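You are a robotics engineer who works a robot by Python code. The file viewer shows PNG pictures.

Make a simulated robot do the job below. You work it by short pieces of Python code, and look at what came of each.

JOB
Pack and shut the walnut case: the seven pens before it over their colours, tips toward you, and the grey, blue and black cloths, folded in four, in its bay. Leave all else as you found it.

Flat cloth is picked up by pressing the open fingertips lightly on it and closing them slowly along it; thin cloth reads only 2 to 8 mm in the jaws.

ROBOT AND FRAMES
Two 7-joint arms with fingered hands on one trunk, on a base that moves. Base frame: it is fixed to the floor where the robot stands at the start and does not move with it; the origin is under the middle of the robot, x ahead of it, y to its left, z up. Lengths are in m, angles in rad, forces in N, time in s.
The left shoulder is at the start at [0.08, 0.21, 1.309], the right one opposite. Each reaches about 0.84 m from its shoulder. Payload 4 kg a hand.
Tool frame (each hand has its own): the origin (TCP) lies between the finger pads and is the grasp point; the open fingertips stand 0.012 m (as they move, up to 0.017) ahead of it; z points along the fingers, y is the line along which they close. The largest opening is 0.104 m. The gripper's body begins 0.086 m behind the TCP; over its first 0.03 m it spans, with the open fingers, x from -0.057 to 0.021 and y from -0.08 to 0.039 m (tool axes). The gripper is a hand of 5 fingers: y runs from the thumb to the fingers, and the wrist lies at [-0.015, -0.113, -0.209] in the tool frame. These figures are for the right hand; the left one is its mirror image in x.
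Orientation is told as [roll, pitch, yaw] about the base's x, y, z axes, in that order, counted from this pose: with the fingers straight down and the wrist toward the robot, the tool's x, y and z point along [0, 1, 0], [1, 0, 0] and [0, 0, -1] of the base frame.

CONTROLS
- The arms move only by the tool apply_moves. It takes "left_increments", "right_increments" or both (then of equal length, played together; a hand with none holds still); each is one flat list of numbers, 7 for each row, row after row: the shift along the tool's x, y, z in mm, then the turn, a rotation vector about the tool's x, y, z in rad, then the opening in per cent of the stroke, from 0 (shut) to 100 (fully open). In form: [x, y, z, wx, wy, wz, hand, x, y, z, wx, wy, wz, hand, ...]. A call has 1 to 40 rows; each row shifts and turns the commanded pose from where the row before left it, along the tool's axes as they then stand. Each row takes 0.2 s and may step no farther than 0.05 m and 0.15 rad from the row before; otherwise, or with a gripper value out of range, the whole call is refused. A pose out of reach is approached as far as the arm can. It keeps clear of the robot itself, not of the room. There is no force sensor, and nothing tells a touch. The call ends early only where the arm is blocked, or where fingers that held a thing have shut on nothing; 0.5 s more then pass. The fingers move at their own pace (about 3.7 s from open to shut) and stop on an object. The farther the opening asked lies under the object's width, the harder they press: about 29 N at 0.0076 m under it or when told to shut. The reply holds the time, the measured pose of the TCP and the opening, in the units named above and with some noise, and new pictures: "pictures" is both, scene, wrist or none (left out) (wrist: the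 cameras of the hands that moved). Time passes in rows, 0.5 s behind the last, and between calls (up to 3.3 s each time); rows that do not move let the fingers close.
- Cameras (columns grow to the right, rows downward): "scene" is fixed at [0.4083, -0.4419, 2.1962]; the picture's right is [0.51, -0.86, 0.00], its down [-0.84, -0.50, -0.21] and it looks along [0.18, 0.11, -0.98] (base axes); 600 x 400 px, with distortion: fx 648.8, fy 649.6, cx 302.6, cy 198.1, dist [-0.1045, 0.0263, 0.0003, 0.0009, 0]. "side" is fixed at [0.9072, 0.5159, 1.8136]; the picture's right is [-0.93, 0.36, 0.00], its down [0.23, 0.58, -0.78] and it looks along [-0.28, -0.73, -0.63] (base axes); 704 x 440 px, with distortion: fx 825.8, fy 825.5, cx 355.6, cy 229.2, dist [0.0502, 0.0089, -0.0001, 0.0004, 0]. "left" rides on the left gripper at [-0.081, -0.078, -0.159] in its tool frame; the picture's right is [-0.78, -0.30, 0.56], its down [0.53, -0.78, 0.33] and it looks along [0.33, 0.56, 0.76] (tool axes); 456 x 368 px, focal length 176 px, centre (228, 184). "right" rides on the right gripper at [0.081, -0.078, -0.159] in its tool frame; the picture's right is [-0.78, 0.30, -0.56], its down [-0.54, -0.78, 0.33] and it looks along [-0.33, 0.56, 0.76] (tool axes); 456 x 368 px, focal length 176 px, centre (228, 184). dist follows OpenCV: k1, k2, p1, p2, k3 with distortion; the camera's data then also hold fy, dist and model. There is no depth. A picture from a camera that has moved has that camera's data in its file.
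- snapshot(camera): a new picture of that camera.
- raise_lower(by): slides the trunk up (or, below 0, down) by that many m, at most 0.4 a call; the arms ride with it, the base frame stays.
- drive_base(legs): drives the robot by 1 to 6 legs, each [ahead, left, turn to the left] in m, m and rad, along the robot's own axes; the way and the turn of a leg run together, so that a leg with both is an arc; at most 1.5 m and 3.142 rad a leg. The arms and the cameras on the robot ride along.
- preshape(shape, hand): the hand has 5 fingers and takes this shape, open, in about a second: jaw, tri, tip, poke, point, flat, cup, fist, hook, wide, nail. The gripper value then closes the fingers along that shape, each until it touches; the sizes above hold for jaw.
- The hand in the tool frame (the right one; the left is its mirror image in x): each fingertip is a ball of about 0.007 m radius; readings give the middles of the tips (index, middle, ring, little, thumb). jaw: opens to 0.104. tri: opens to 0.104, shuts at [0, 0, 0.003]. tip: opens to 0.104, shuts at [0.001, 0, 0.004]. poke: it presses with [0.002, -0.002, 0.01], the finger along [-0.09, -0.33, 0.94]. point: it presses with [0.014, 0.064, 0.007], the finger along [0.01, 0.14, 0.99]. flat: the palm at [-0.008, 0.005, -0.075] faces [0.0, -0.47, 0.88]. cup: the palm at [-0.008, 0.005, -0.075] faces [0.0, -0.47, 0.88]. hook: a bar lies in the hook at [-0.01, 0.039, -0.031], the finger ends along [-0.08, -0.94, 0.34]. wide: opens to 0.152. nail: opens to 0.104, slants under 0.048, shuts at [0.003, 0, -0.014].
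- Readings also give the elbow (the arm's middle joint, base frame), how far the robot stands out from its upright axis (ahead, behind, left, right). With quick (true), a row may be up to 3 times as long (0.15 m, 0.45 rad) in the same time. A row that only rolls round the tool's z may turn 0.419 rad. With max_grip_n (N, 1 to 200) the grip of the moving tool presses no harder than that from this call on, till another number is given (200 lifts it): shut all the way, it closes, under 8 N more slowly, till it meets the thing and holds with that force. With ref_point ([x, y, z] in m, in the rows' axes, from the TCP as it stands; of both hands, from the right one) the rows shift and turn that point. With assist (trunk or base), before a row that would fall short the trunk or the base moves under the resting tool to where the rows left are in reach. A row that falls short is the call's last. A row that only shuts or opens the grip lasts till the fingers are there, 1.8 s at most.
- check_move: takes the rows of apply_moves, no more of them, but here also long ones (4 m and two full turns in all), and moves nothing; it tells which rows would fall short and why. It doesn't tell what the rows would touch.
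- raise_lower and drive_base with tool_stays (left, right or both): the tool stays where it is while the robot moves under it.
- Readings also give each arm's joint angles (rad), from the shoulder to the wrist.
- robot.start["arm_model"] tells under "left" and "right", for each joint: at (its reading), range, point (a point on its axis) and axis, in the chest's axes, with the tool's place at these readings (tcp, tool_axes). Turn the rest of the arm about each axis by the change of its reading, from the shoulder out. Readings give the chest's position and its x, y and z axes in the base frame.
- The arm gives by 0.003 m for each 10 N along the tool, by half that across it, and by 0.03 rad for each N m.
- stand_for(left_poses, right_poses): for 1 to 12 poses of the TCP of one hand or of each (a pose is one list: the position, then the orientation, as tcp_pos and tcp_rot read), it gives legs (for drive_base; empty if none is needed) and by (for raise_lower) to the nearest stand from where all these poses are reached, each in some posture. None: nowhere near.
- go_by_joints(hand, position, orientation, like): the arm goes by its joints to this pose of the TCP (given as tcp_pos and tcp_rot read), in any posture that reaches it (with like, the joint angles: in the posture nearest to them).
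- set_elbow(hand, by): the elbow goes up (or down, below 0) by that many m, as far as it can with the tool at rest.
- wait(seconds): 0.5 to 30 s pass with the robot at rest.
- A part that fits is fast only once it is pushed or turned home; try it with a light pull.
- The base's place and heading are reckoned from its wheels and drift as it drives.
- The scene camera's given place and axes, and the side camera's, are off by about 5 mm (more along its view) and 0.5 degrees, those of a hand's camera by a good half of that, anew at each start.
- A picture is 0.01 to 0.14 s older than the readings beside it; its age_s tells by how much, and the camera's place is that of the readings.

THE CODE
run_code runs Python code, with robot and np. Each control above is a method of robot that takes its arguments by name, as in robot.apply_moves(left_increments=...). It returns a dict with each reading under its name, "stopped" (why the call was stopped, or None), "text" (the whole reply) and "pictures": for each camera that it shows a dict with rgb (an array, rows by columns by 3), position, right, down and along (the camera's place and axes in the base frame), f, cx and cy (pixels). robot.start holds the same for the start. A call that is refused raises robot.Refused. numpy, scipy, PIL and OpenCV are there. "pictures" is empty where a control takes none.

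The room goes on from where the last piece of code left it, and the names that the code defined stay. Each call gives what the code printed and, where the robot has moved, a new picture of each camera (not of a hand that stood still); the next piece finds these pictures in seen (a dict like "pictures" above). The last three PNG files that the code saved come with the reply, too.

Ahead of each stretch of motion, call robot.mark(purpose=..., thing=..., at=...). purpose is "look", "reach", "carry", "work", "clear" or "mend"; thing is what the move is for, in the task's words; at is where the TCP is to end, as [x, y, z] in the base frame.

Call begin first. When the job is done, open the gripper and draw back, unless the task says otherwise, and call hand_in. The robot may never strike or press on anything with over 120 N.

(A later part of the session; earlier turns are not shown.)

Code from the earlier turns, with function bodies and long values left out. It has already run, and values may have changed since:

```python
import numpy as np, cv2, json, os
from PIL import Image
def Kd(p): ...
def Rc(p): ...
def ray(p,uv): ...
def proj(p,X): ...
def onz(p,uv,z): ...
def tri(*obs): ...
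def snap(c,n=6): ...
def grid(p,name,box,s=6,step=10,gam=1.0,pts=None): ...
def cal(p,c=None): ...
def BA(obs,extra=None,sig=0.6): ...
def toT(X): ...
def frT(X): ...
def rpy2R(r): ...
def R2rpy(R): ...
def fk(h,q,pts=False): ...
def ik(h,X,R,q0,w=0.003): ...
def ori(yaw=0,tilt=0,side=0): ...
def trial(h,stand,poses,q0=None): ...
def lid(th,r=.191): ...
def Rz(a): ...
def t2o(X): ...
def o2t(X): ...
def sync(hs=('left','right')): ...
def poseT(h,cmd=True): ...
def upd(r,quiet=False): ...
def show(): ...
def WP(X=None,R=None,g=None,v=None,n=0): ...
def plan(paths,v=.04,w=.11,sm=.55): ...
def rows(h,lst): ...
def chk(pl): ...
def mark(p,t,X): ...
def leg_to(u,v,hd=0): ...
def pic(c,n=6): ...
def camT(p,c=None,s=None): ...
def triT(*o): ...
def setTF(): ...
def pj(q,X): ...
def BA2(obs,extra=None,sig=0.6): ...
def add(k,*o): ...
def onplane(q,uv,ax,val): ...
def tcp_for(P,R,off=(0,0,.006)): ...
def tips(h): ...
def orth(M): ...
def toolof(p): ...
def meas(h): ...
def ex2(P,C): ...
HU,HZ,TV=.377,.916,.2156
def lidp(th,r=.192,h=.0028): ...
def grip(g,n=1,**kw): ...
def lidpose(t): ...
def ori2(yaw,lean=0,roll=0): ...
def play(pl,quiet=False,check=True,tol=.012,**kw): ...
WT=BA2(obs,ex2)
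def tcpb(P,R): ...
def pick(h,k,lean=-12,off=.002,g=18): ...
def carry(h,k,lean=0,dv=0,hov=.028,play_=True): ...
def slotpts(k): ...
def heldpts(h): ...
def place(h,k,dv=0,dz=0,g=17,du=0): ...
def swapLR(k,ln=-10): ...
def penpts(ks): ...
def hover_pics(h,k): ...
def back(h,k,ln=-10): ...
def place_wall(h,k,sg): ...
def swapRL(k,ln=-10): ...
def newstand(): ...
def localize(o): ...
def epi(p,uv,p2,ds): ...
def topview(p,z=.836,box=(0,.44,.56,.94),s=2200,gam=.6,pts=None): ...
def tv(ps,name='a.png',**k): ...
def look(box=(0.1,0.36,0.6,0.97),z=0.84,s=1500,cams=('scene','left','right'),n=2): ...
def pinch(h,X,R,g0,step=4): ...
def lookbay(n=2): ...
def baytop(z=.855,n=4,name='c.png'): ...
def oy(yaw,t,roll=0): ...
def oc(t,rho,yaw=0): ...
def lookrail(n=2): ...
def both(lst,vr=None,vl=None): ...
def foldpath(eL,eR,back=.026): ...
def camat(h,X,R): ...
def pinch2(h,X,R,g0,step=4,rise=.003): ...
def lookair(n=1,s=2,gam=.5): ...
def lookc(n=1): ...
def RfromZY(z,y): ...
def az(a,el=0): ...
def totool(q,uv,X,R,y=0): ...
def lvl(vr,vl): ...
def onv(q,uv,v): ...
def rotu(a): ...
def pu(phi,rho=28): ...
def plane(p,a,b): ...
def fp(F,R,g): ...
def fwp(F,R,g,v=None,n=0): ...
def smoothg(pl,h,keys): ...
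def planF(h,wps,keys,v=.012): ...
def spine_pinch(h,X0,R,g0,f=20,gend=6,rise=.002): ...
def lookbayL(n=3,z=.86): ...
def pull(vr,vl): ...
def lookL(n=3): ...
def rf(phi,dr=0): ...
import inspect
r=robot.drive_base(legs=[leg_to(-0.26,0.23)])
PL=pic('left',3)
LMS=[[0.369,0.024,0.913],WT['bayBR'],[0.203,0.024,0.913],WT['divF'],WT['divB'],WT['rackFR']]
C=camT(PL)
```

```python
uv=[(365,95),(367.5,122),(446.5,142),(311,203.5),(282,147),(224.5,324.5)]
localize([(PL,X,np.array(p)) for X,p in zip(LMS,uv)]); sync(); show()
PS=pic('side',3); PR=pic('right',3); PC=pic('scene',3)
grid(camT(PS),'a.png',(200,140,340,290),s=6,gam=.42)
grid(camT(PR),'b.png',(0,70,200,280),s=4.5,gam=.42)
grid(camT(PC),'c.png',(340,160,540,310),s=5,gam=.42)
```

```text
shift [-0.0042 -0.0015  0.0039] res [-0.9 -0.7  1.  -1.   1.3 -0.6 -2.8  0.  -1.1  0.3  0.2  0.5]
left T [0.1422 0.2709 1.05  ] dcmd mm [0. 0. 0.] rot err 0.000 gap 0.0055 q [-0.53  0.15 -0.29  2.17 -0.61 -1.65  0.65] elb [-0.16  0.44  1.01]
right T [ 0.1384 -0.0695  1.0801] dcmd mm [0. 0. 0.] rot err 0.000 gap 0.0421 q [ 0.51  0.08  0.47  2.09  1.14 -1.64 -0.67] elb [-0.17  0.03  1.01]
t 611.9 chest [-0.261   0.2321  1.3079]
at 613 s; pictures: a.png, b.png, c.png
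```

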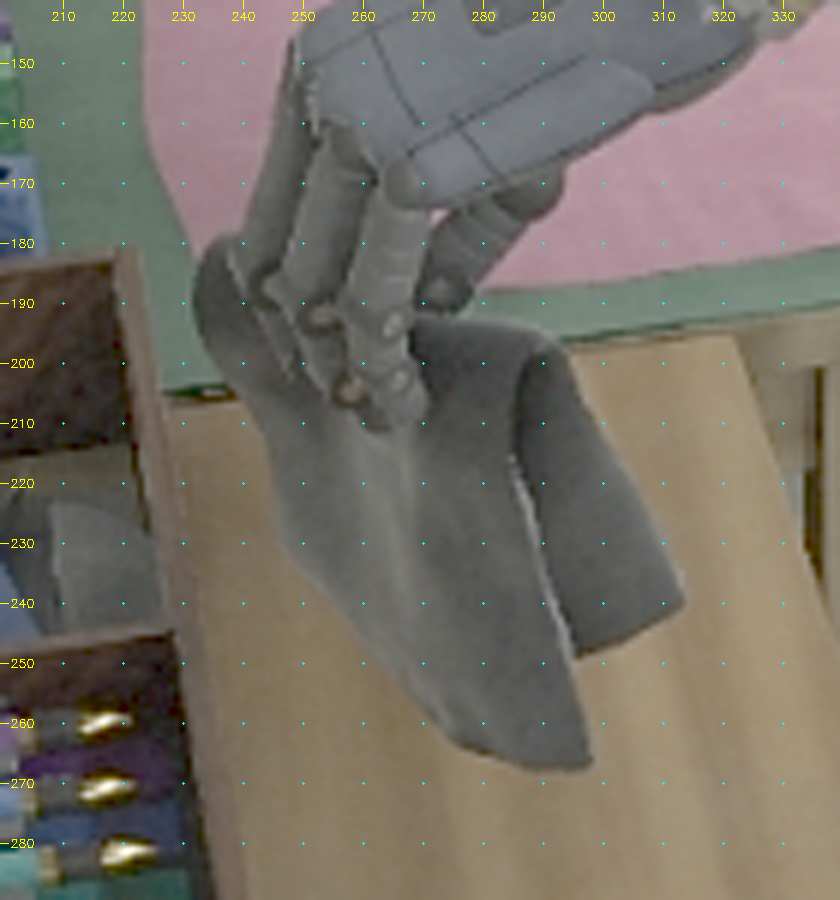

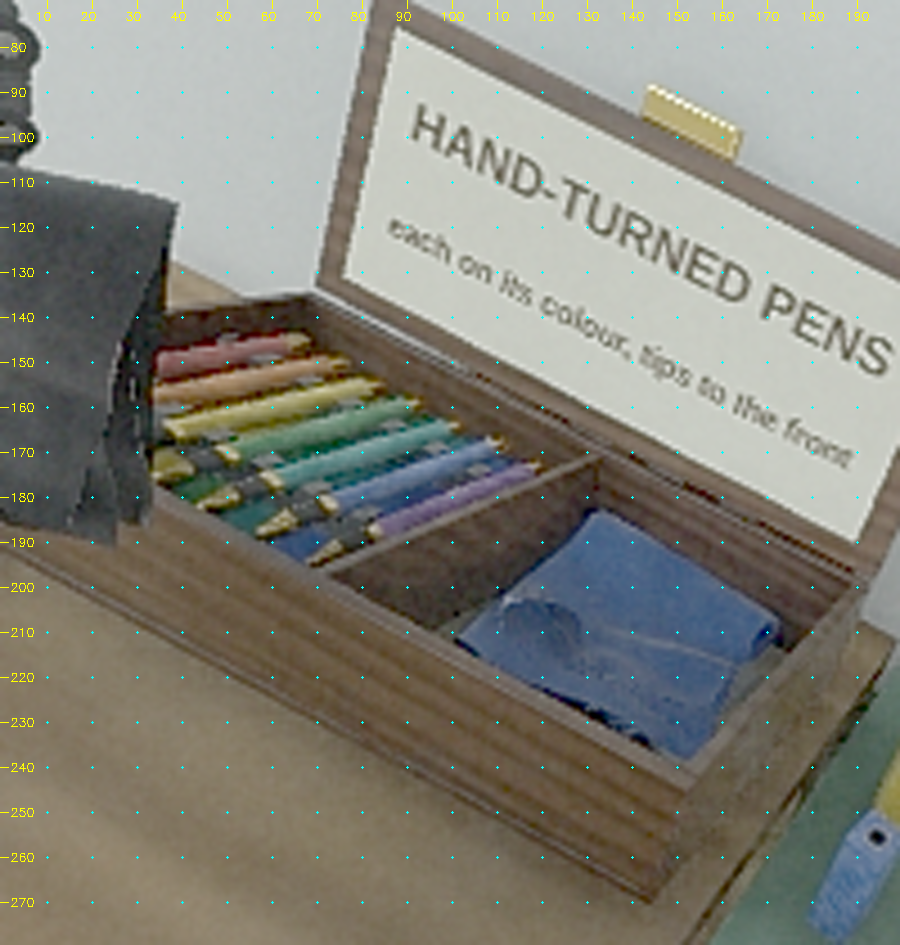

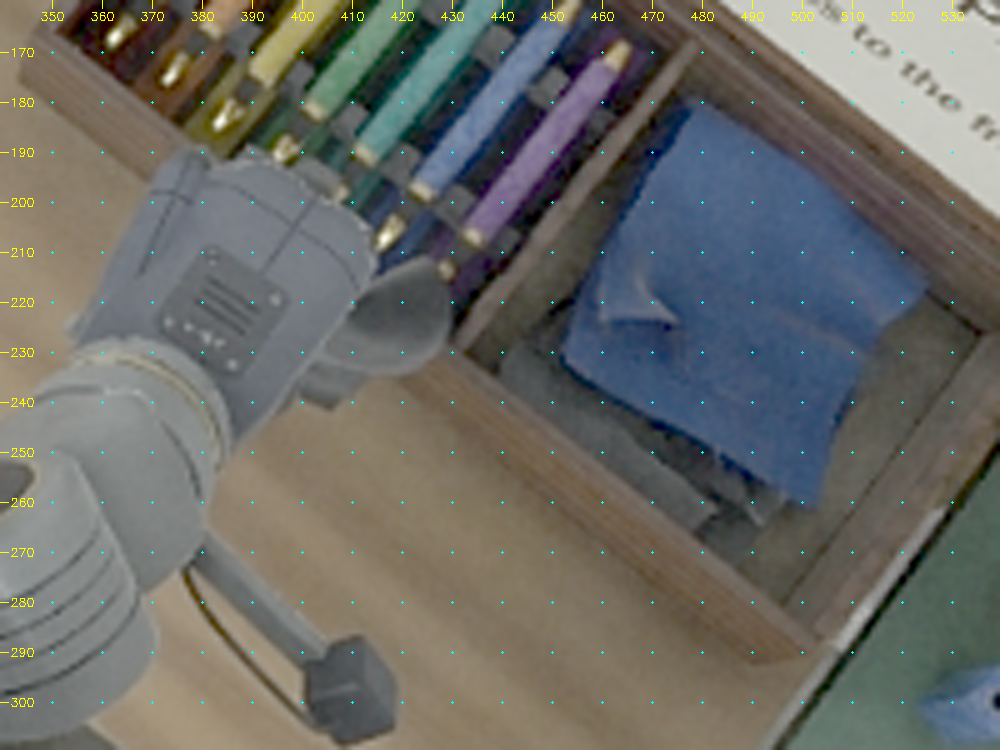

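```python
print('spine R',triT((PL,(256,170)),(PS,(236,180)),(PR,(38,114))))
print('spine L',triT((PL,(188,253)),(PS,(288,198))))
print('near flap L corner',triT((PL,(273,308)),(PS,(313,240))))
print('near flap R corner',triT((PL,(304,232)),(PR,(25,190))))
print(tips('left'))
```

```text
spine R (array([0.1792, 0.2273, 1.0578]), [array([-0.4,  0.2]), array([-0.4, -0.4]), array([-0.3,  0.5])])
spine L (array([0.11  , 0.3113, 1.0715]), [array([-0.1,  1. ]), array([-0.6, -0.2])])
near flap L corner (array([0.0703, 0.2865, 0.9622]), [array([0. , 0.4]), array([-0.2, -0. ])])
near flap R corner (array([0.1523, 0.2258, 0.9362]), [array([-0.3, -1. ]), array([-1.1,  0.5])])
[[0.1577 0.2638 1.0493]
 [0.1508 0.283  1.0484]
 [0.1458 0.2981 1.0504]
 [0.1428 0.3143 1.064 ]
 [0.1427 0.2671 1.0493]]
at 613 s; pictures: none, as the robot has not moved
```

```python
VB=0.109
mark('carry','black cloth',[0.312,VB,0.90])
pl=plan({'left':[WP([0.135,0.19,1.035],ori(-13,15),v=.025),WP([0.14,0.125,1.008],ori(-29,15),v=.025),WP([0.155,VB,0.997],ori(-30,15),v=.02)]},w=.08)
r=play(pl,True); show()
PL=pic('left',3); PS=pic('side',3); PR=pic('right',3); PC=pic('scene',3)
grid(camT(PS),'a.png',(170,110,320,270),s=6,gam=.42)
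grid(camT(PL),'b.png',(170,120,370,345),s=4,gam=.42)
grid(camT(PR),'c.png',(0,100,200,310),s=4.5,gam=.42)
```

```text
left T [0.1543 0.1087 0.9968] dcmd mm [-0.7 -0.3 -0.2] rot err 0.003 gap 0.0052 q [-0.61  0.33 -0.4   1.75 -0.37 -1.33  0.42] elb [-0.11  0.4   1.02]
right T [ 0.1383 -0.0701  1.08  ] dcmd mm [-0.  -0.6 -0.1] rot err 0.001 gap 0.0421 q [ 0.51  0.08  0.47  2.09  1.14 -1.65 -0.67] elb [-0.17  0.03  1.01]
t 615.3 chest [-0.2606  0.2324  1.3079]
at 616 s; pictures: scene, left, side, a.png, b.png, c.png
```

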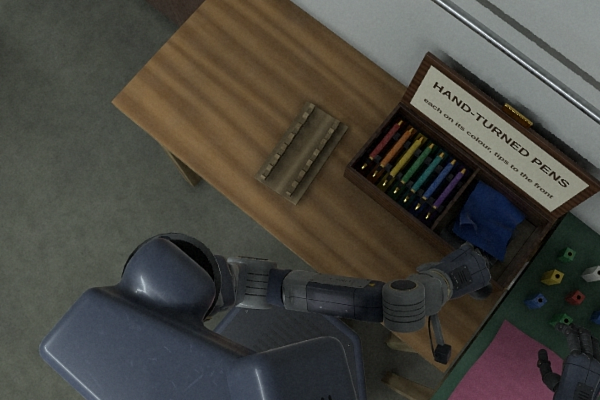

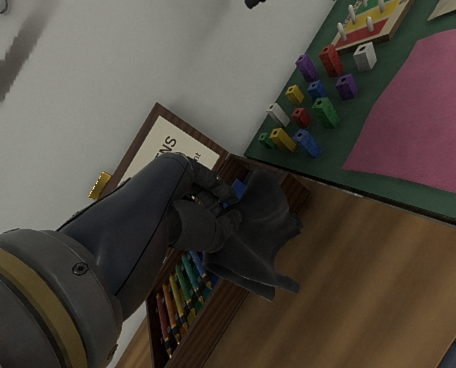

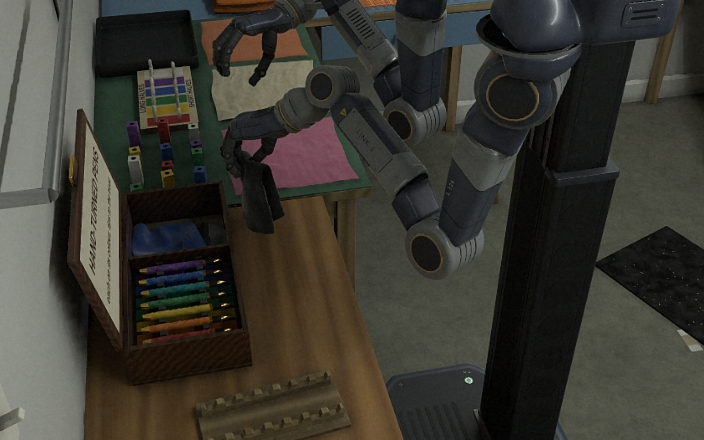

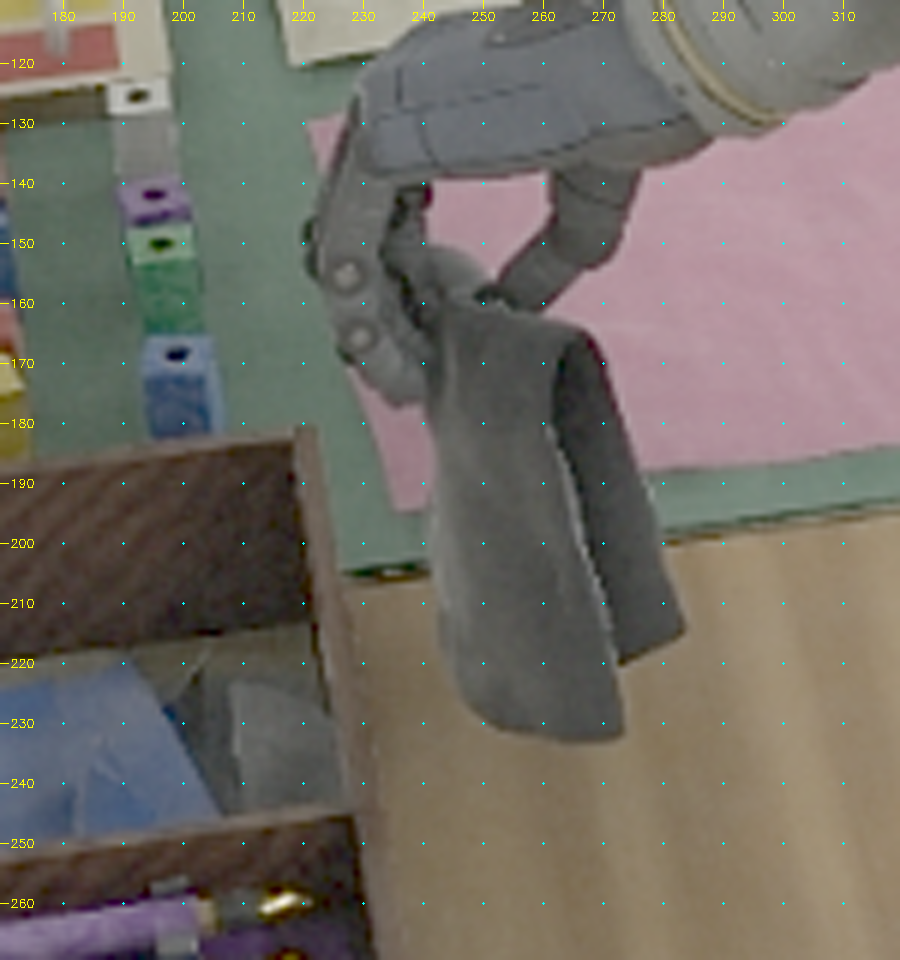

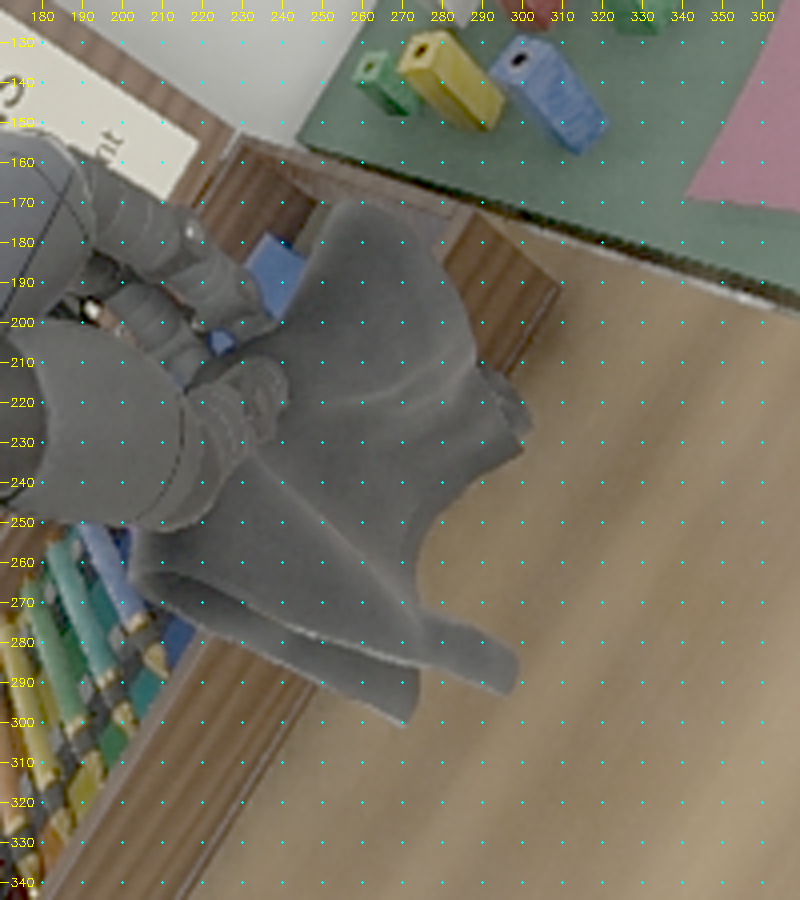

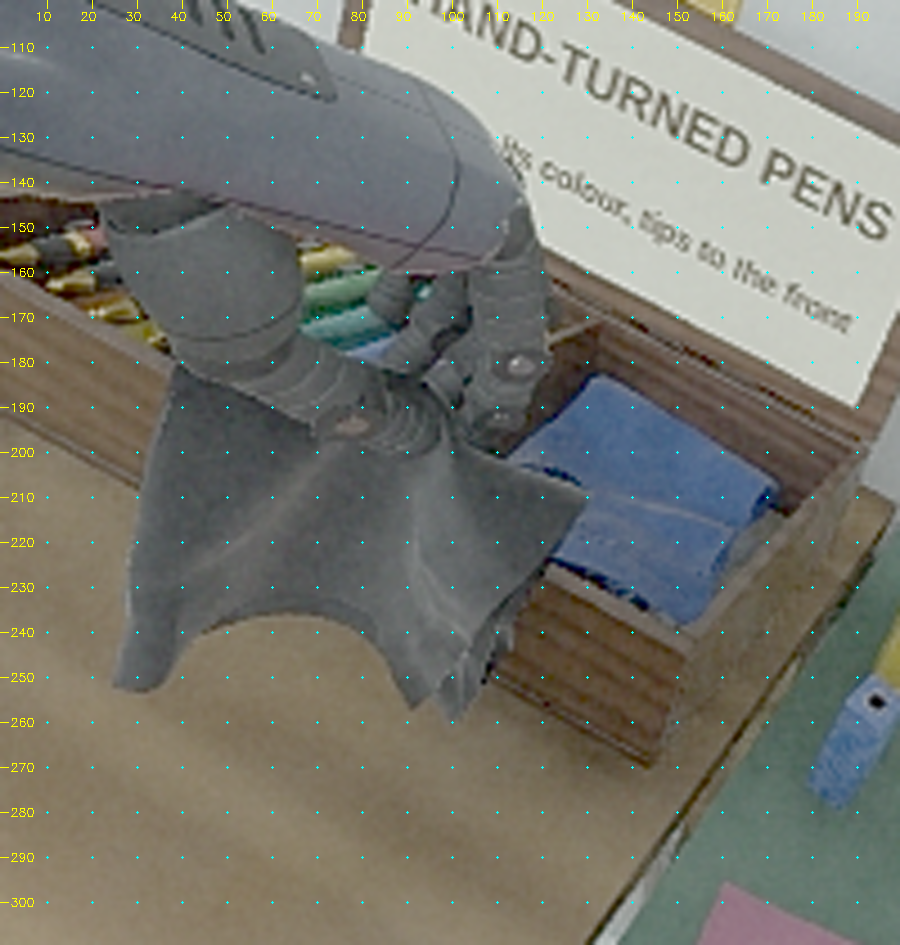

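```python
print('spine R',triT((PL,(257,170)),(PR,(130,209))))
print('spine L',triT((PL,(203,264)),(PS,(266,164))))
print('near flap L corner',triT((PL,(297,293)),(PS,(283.5,215)),(PR,(25,252))))
print('far flap L corner',triT((PL,(271,301)),(PS,(273,232))))
print('near flap R corner',triT((PL,(300,232)),(PR,(92,257))))
print('far flap R corner',triT((PL,(302,225)),(PR,(101,260))))
```

```text
spine R (array([0.1606, 0.0509, 0.9979]), [array([-1.4, -0.5]), array([-0.5,  1.1])])
spine L (array([0.1221, 0.1471, 1.0253]), [array([0. , 0.1]), array([-0., -0.])])
near flap L corner (array([0.0973, 0.1426, 0.9089]), [array([0.5, 0.4]), array([0.4, 0.1]), array([ 1.2, -0.7])])
far flap L corner (array([0.1217, 0.1758, 0.9005]), [array([-0.3, -0.5]), array([0.3, 0.1])])
near flap R corner (array([0.1424, 0.0855, 0.887 ]), [array([0.5, 0.3]), array([ 0.4, -0.5])])
far flap R corner (array([0.1506, 0.0758, 0.8769]), [array([0.7, 0.4]), array([ 0.5, -0.6])])
at 616 s; pictures: none, as the robot has not moved
```

```python
VB=0.111
pl=plan({'left':[WP([0.18,VB,0.988],ori(-33,15),v=.018),WP([0.25,VB,0.962],ori(-34,15),v=.018),WP([0.292,VB,0.94],ori(-34,17),v=.015),WP([0.314,VB,0.92],ori(-34,19),v=.012)]},w=.08)
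r=play(pl,True); show()
P=lookbayL(); PR=pic('right',3)
grid(camT(PR),'b.png',(60,120,220,270),s=6,gam=.42)
```

```text
left T [0.3142 0.1112 0.919 ] dcmd mm [ 0.2  0.2 -1. ] rot err 0.003 gap 0.0052 q [-0.45  0.54 -0.32  1.15 -0.2  -0.78  0.22] elb [-0.06  0.39  1.04]
right T [ 0.1383 -0.0701  1.08  ] dcmd mm [-0.  -0.5 -0.1] rot err 0.001 gap 0.0421 q [ 0.51  0.08  0.47  2.09  1.14 -1.65 -0.67] elb [-0.17  0.03  1.01]
t 619.2 chest [-0.2602  0.2325  1.3079]
at 619 s; pictures: scene, left, side, a.png, c.png, b.png
```

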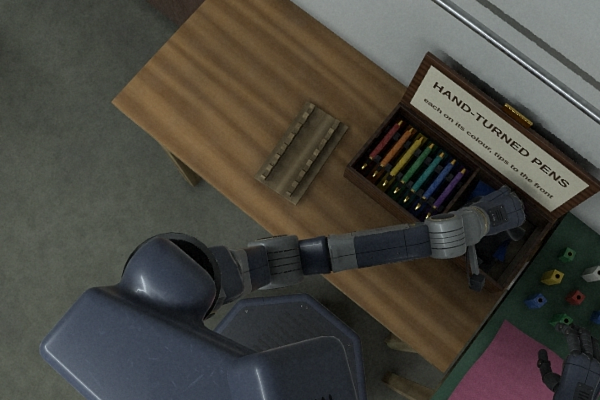

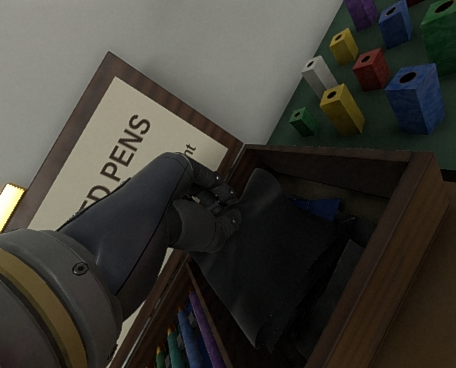

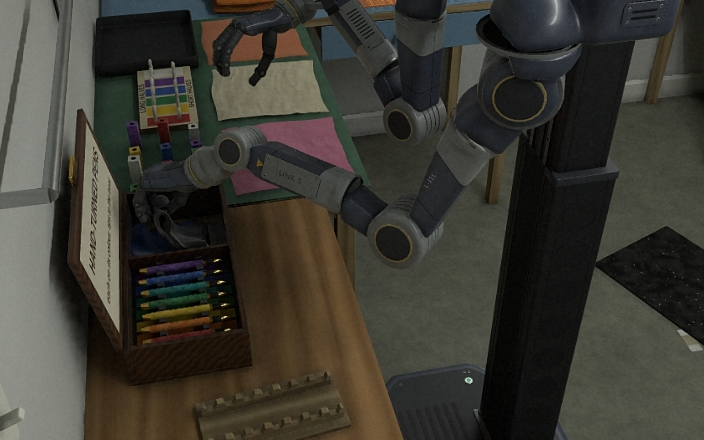

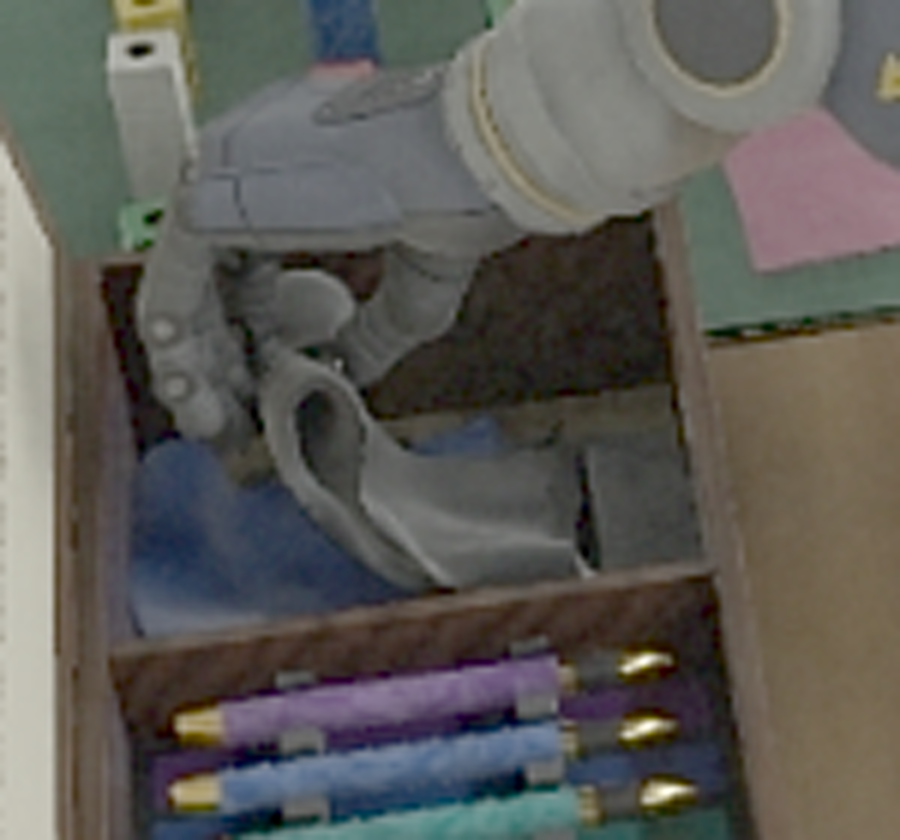

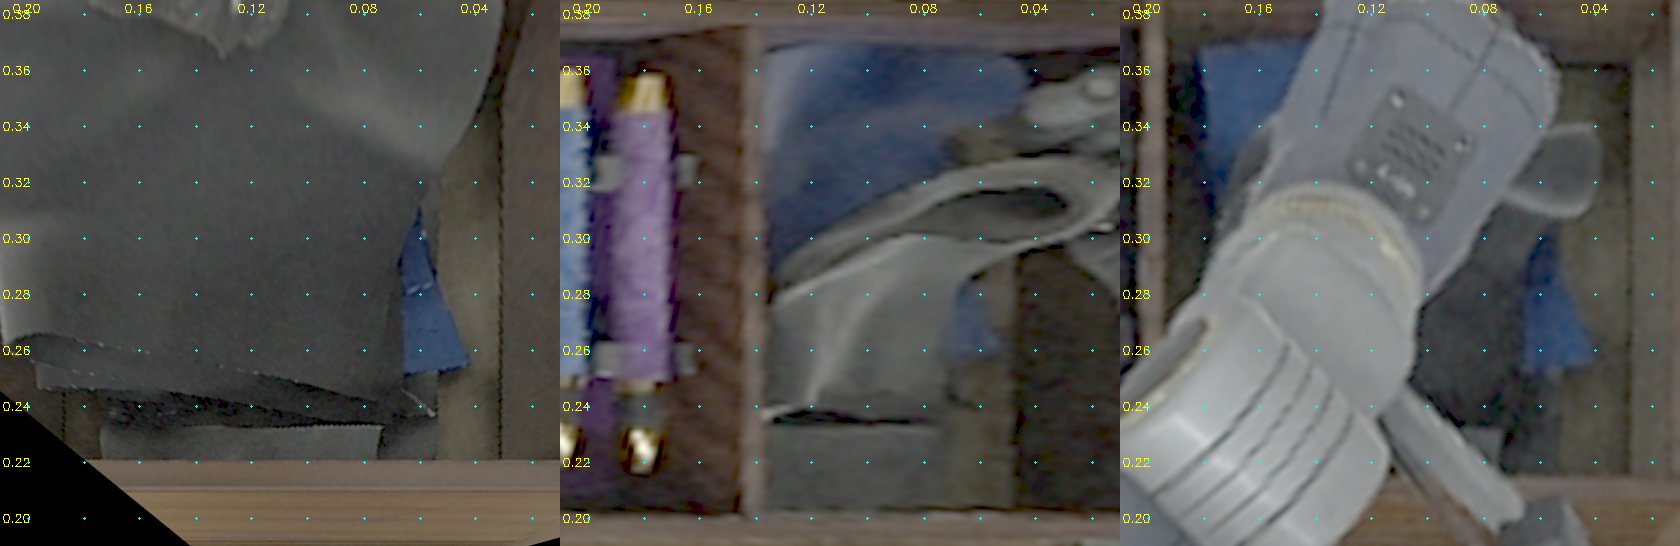

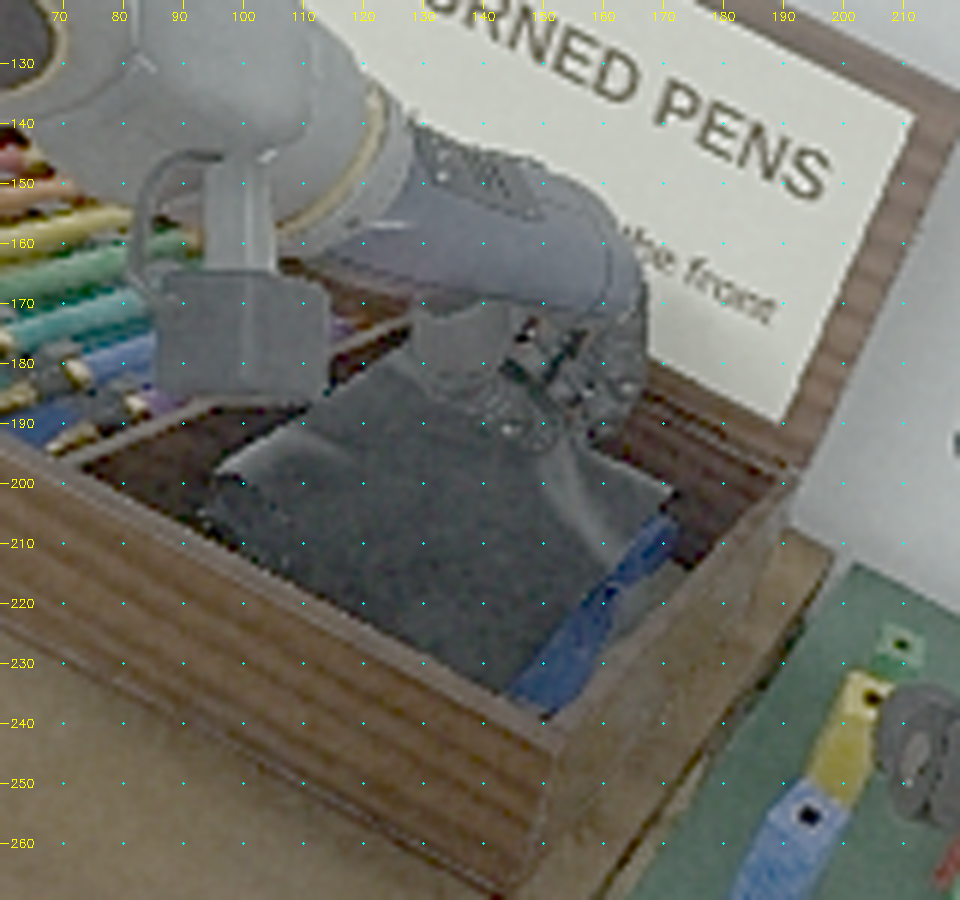

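```python
def onv(p,uv,v):
    a=onz(p,uv,.8); b=onz(p,uv,1.1); return a+(b-a)*(v-a[1])/(b[1]-a[1])
S=P['side']
print('knuckle',[onv(S,(133,201),v) for v in (.11,.13,.15)])
print('little tip',[onv(S,(145,220),v) for v in (.13,.145)]); print(tips('left'))
print('spine R',triT((P['left'],(259,168)),(PR,(172,201))))
print('spine L',triT((P['left'],(190,252)),(S,(160,210))))
print('upper flap L',triT((P['left'],(256,346)),(PR,(95,198))))
```

```text
knuckle [array([0.8879, 0.11  , 1.5253]), array([0.8888, 0.13  , 1.5395]), array([0.8898, 0.15  , 1.5537])]
little tip [array([0.8846, 0.13  , 1.525 ]), array([0.8855, 0.145 , 1.5362])]
[[0.3225 0.0964 0.9172]
 [0.3278 0.1157 0.9208]
 [0.3327 0.1312 0.9251]
 [0.3382 0.1428 0.9415]
 [0.3124 0.108  0.9176]]
spine R (array([0.3152, 0.0502, 0.9198]), [array([-1.6, -0.7]), array([-0.3,  0.7])])
spine L (array([0.3031, 0.1498, 0.9558]), [array([-3.1, -5.4]), array([2.4, 2.3])])
upper flap L (array([0.2415, 0.1844, 0.8933]), [array([-0.5,  1.7]), array([0.6, 0.2])])
at 619 s; pictures: none, as the robot has not moved
```

```python
SC=camT(S)
print('knuckle',[onv(SC,(133,201),v) for v in (.11,.13,.15)])
print('little tip',[onv(SC,(145,220),v) for v in (.13,.145)])
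print('spine L loop top',[onv(SC,(162,210),v) for v in (.15,.16,.17)])
print('proj tips',[np.round(pj(SC,t),1) for t in tips('left')])
```

```text
knuckle [array([0.3502, 0.11  , 0.9584]), array([0.3482, 0.13  , 0.9727]), array([0.3463, 0.15  , 0.987 ])]
little tip [array([0.3352, 0.13  , 0.9297]), array([0.3339, 0.145 , 0.941 ])]
spine L loop top [array([0.303 , 0.15  , 0.9609]), array([0.3024, 0.16  , 0.9682]), array([0.3018, 0.17  , 0.9756])]
proj tips [array([152.9, 213.1]), array([149.9, 218.5]), array([147. , 222.3]), array([142.4, 219.3]), array([159. , 216.1])]
at 619 s; pictures: none, as the robot has not moved
```

```python
pl=plan({'left':[WP([0.321,0.108,0.899],ori(-28,17),v=.008)]},w=.05)
r=play(pl,True)
mark('clear','black cloth',[0.322,0.108,0.965])
grip({'left':22},4,quiet=True) if False else play({'left':[(*poseT('left'),22)]*4},True)
pl=plan({'left':[WP([0.325,0.108,0.925],ori(-28,15),v=.01),WP([0.322,0.11,0.968],ori(-28,15),v=.018)]},w=.05)
r=play(pl,True); show()
P=lookbayL(); PR=pic('right',3)
grid(camT(PR),'b.png',(60,120,220,270),s=6,gam=.42)
```

```text
left T [0.322  0.1096 0.9678] dcmd mm [ 0.  -0.4 -0.2] rot err 0.007 gap 0.0244 q [-0.48  0.64 -0.27  1.2  -0.17 -0.98  0.27] elb [-0.04  0.37  1.05]
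right T [ 0.1384 -0.0702  1.0798] dcmd mm [ 0.1 -0.7 -0.3] rot err 0.001 gap 0.0421 q [ 0.51  0.08  0.47  2.09  1.14 -1.65 -0.67] elb [-0.17  0.03  1.01]
t 624.1 chest [-0.2601  0.2323  1.3079]
at 624 s; pictures: scene, left, side, a.png, c.png, b.png
```

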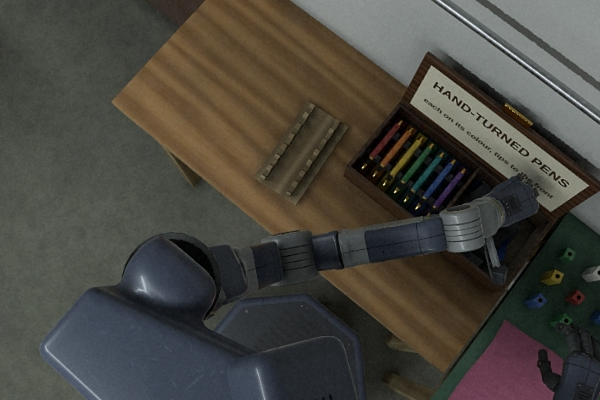

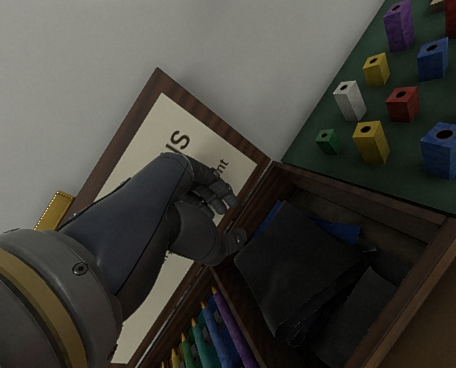

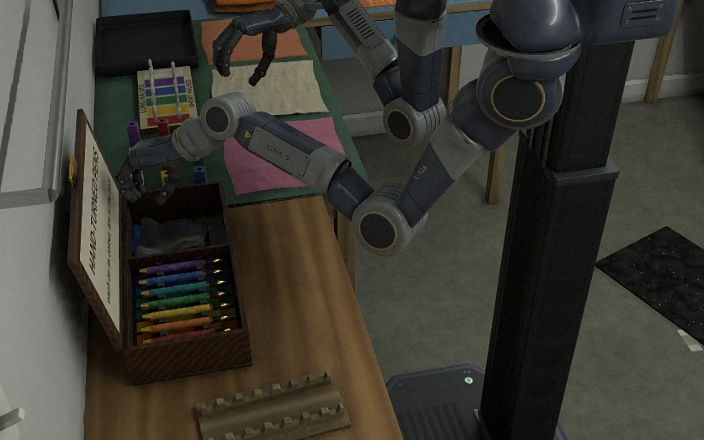

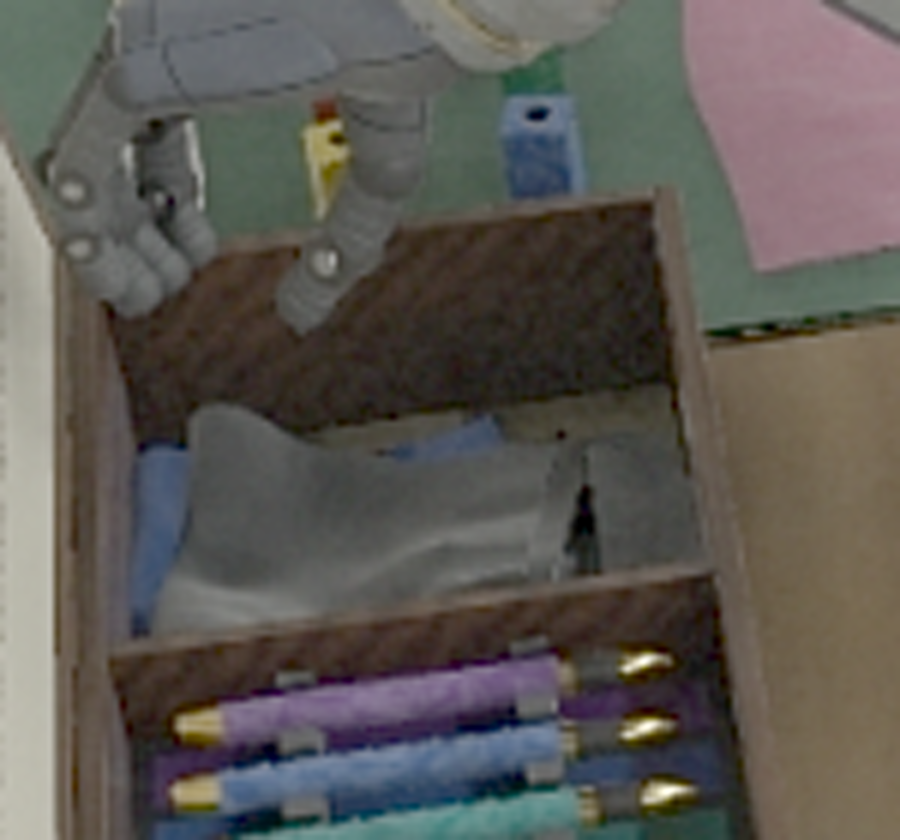

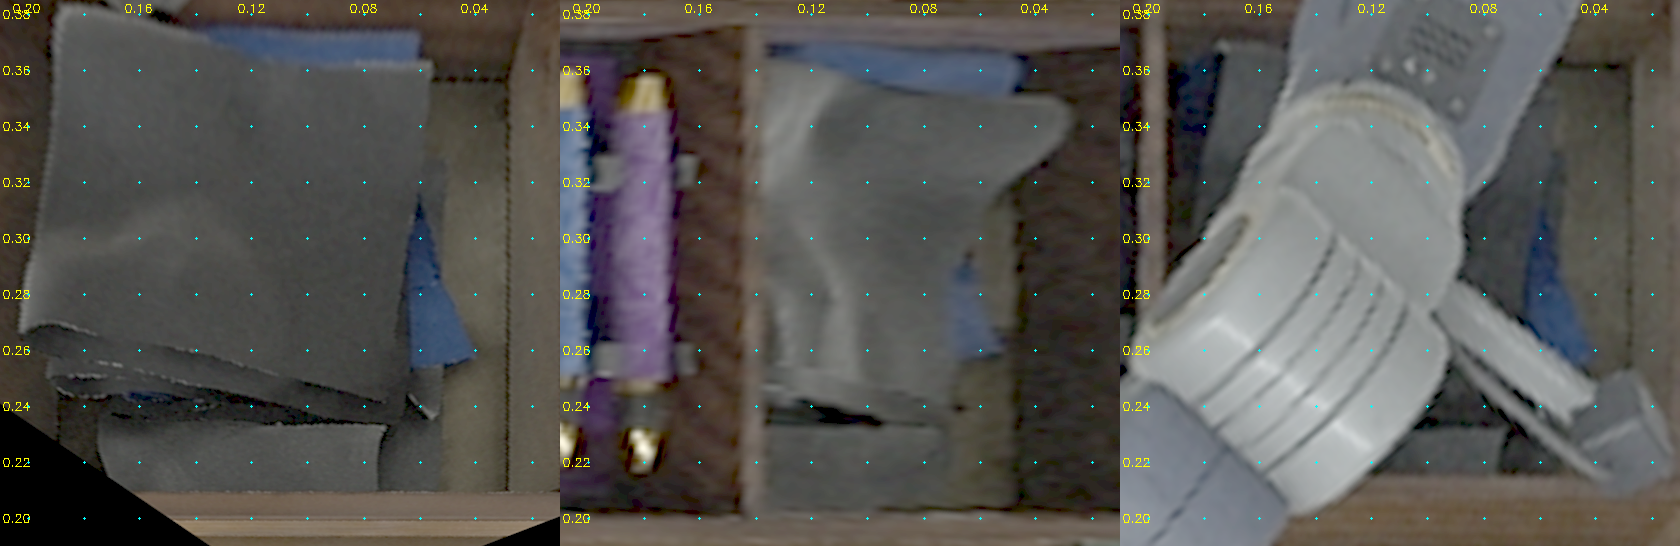

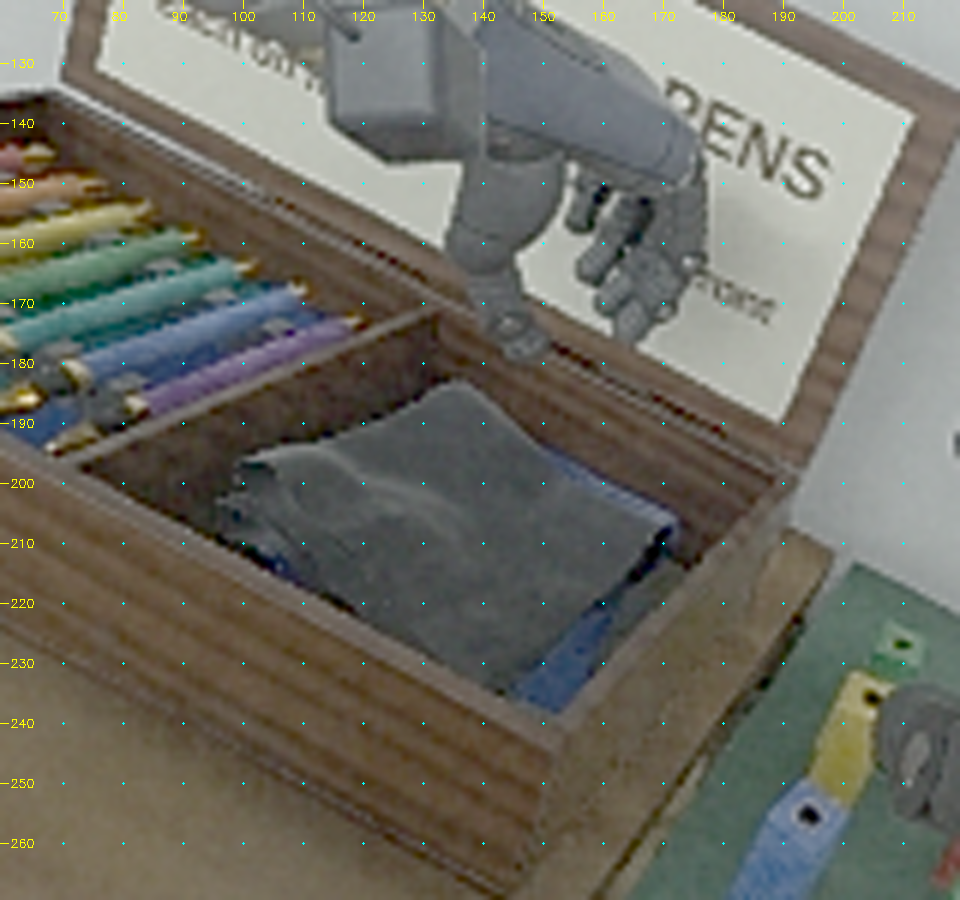

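```python
PL=pic('left',8)
print('spine R',triT((PL,(285,203)),(PR,(171,207))))
print('spine L',triT((PL,(234,261)),(PR,(136,183))))
print('flap L',triT((PL,(277,337)),(PR,(99,196))))
im=PL['rgb'][170:368,220:456].astype(float); im=np.clip(im/75,0,1)**.7*255
Image.fromarray(cv2.resize(im.astype(np.uint8),None,fx=5,fy=5,interpolation=cv2.INTER_CUBIC)).save('a.png')
PS=pic('side',8); im=PS['rgb'][195:265,125:235].astype(float); im=np.clip(im/90,0,1)**.7*255
Image.fromarray(cv2.resize(im.astype(np.uint8),None,fx=10,fy=10,interpolation=cv2.INTER_CUBIC)).save('b.png')
```

```text
spine R (array([0.349 , 0.0601, 0.8731]), [array([-0.5, -1. ]), array([-0.6,  0.3])])
spine L (array([0.3567, 0.1761, 0.8854]), [array([ 0. , -0.1]), array([-0.1,  0. ])])
flap L (array([0.2512, 0.1835, 0.8936]), [array([-0.5,  2. ]), array([0.8, 0.3])])
at 624 s; pictures: a.png, b.png
```

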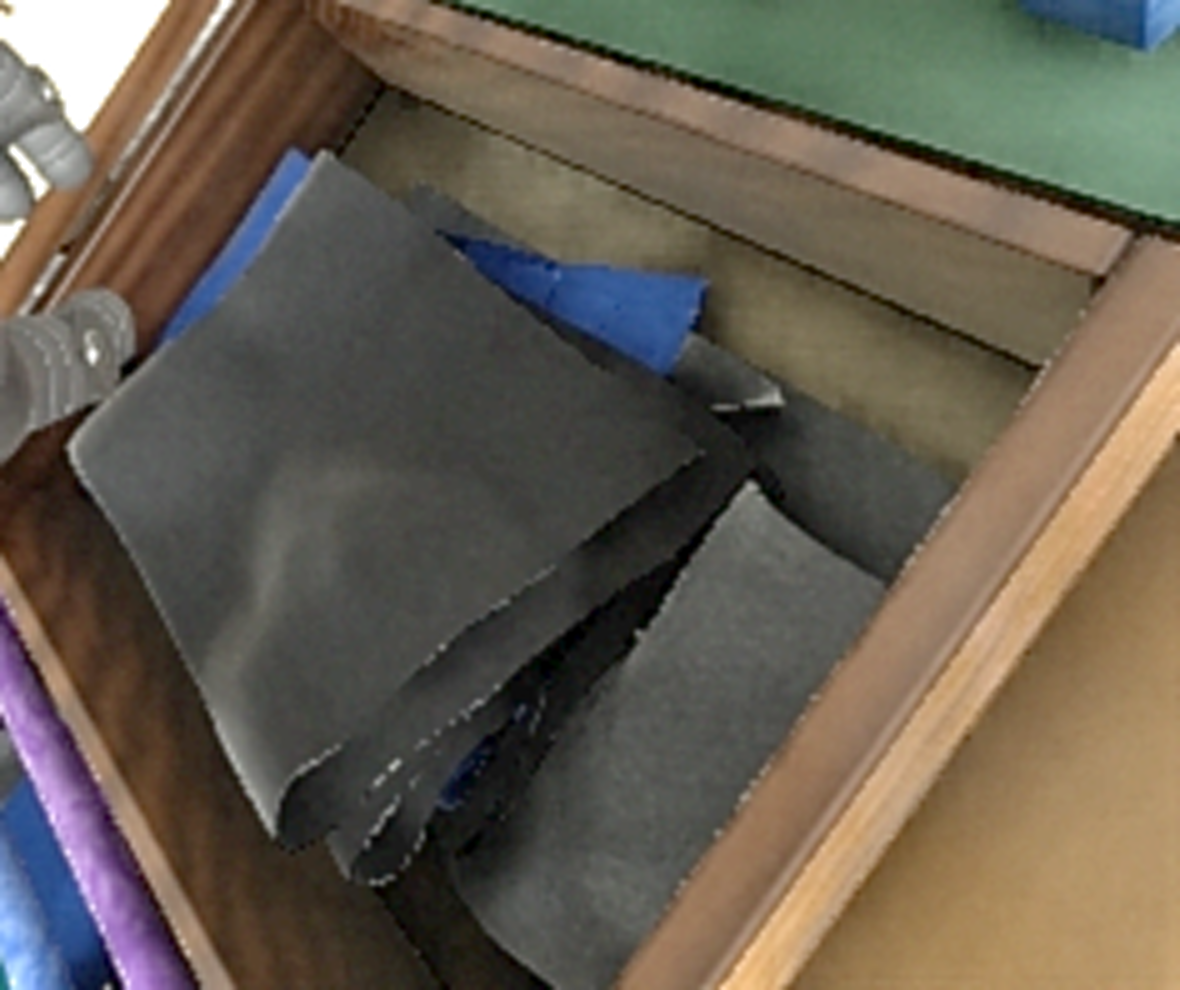

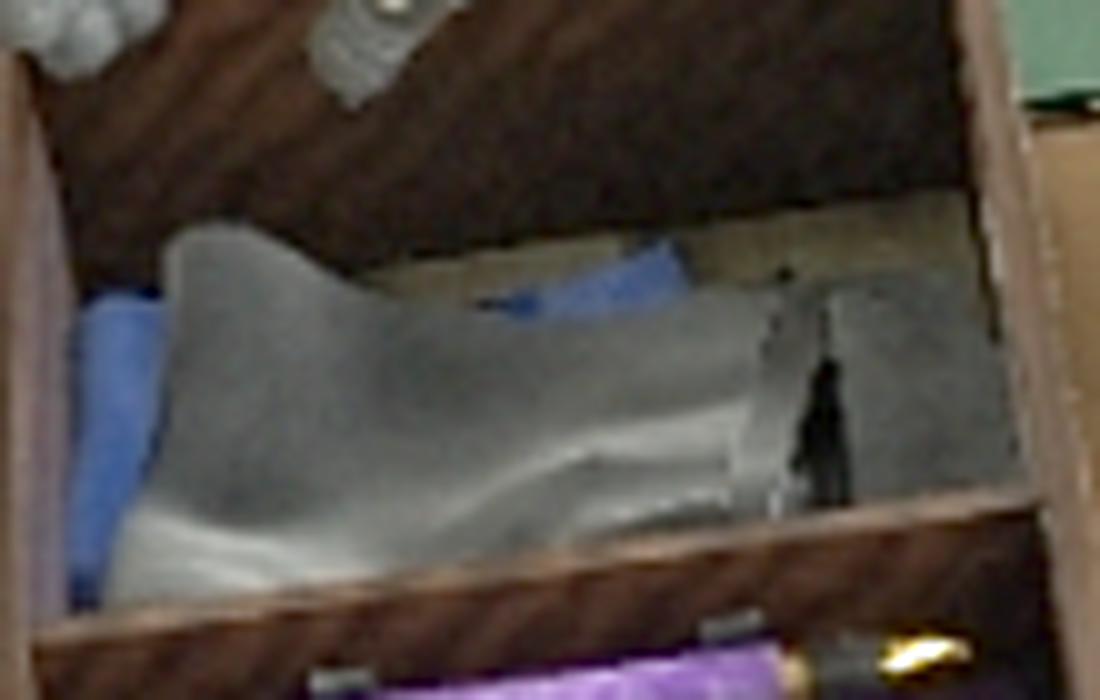

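```python
def lidpt(th,r,v,h):
    t=np.radians(th); return np.array([HU-r*np.cos(t)+h*np.sin(t),v,HZ+r*np.sin(t)+h*np.cos(t)])
def tabpts(th): return [lidpt(th,r,v,h) for r in (.184,.200) for v in (.186,.245) for h in (0.,)]
PR=pic('right',5); PC=pic('scene',5)
TH=102
grid(camT(PL),'a.png',(10,170,100,250),s=10,gam=.8,pts=tabpts(TH))
grid(camT(PR),'b.png',(120,70,190,120),s=12,gam=.8,pts=tabpts(TH))
grid(camT(PC),'c.png',(490,90,550,135),s=14,gam=.6,pts=tabpts(TH))
print(np.round(tabpts(TH),4))
q=np.array([-0.48,0.64,-0.27,1.2,-0.17,-0.98,0.27])
q=trial('left',np.array([-0.2601,0.2323,1.3079]),[lidpose(t) for t in (102,90,75,60,45,30,15,0)],q)
```

```text
[[0.4153 0.186  1.096 ]
 [0.4153 0.245  1.096 ]
 [0.4186 0.186  1.1116]
 [0.4186 0.245  1.1116]]
left [0.416 0.216 1.104] err 0.0002 [ 0.46  1.05 -1.5   1.38 -0.14 -0.27 -0.25] elbow [0.04 0.58 1.16] wrist [0.21 0.33 1.15]
left [0.376 0.216 1.109] err 0.0000 [ 0.53  1.09 -1.59  1.56 -0.02 -0.41 -0.26] elbow [0.04 0.6  1.17] wrist [0.18 0.33 1.17]
left [0.326 0.216 1.104] err 0.0000 [ 0.59  1.12 -1.65  1.74  0.09 -0.55 -0.27] elbow [0.03 0.61 1.18] wrist [0.13 0.33 1.19]
left [0.28  0.216 1.085] err 0.0000 [ 0.64  1.09 -1.7   1.87  0.15 -0.67 -0.27] elbow [0.02 0.62 1.17] wrist [0.1  0.33 1.19]
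left [0.24  0.216 1.056] err 0.0000 [ 0.68  1.02 -1.76  1.94  0.16 -0.73 -0.27] elbow [0.01 0.62 1.15] wrist [0.07 0.33 1.18]
left [0.209 0.216 1.017] err 0.0000 [ 0.74  0.94 -1.85  1.96  0.14 -0.74 -0.26] elbow [-0.01  0.62  1.13] wrist [0.05 0.33 1.15]
left [0.189 0.216 0.971] err 0.0000 [ 0.79  0.85 -1.94  1.91  0.1  -0.69 -0.26] elbow [-0.03  0.62  1.12] wrist [0.04 0.33 1.12]
left [0.182 0.216 0.922] err 0.0000 [ 0.82  0.79 -2.    1.8   0.1  -0.61 -0.27] elbow [-0.04  0.62  1.1 ] wrist [0.04 0.33 1.08]
at 624 s; pictures: a.png, b.png, c.png
```

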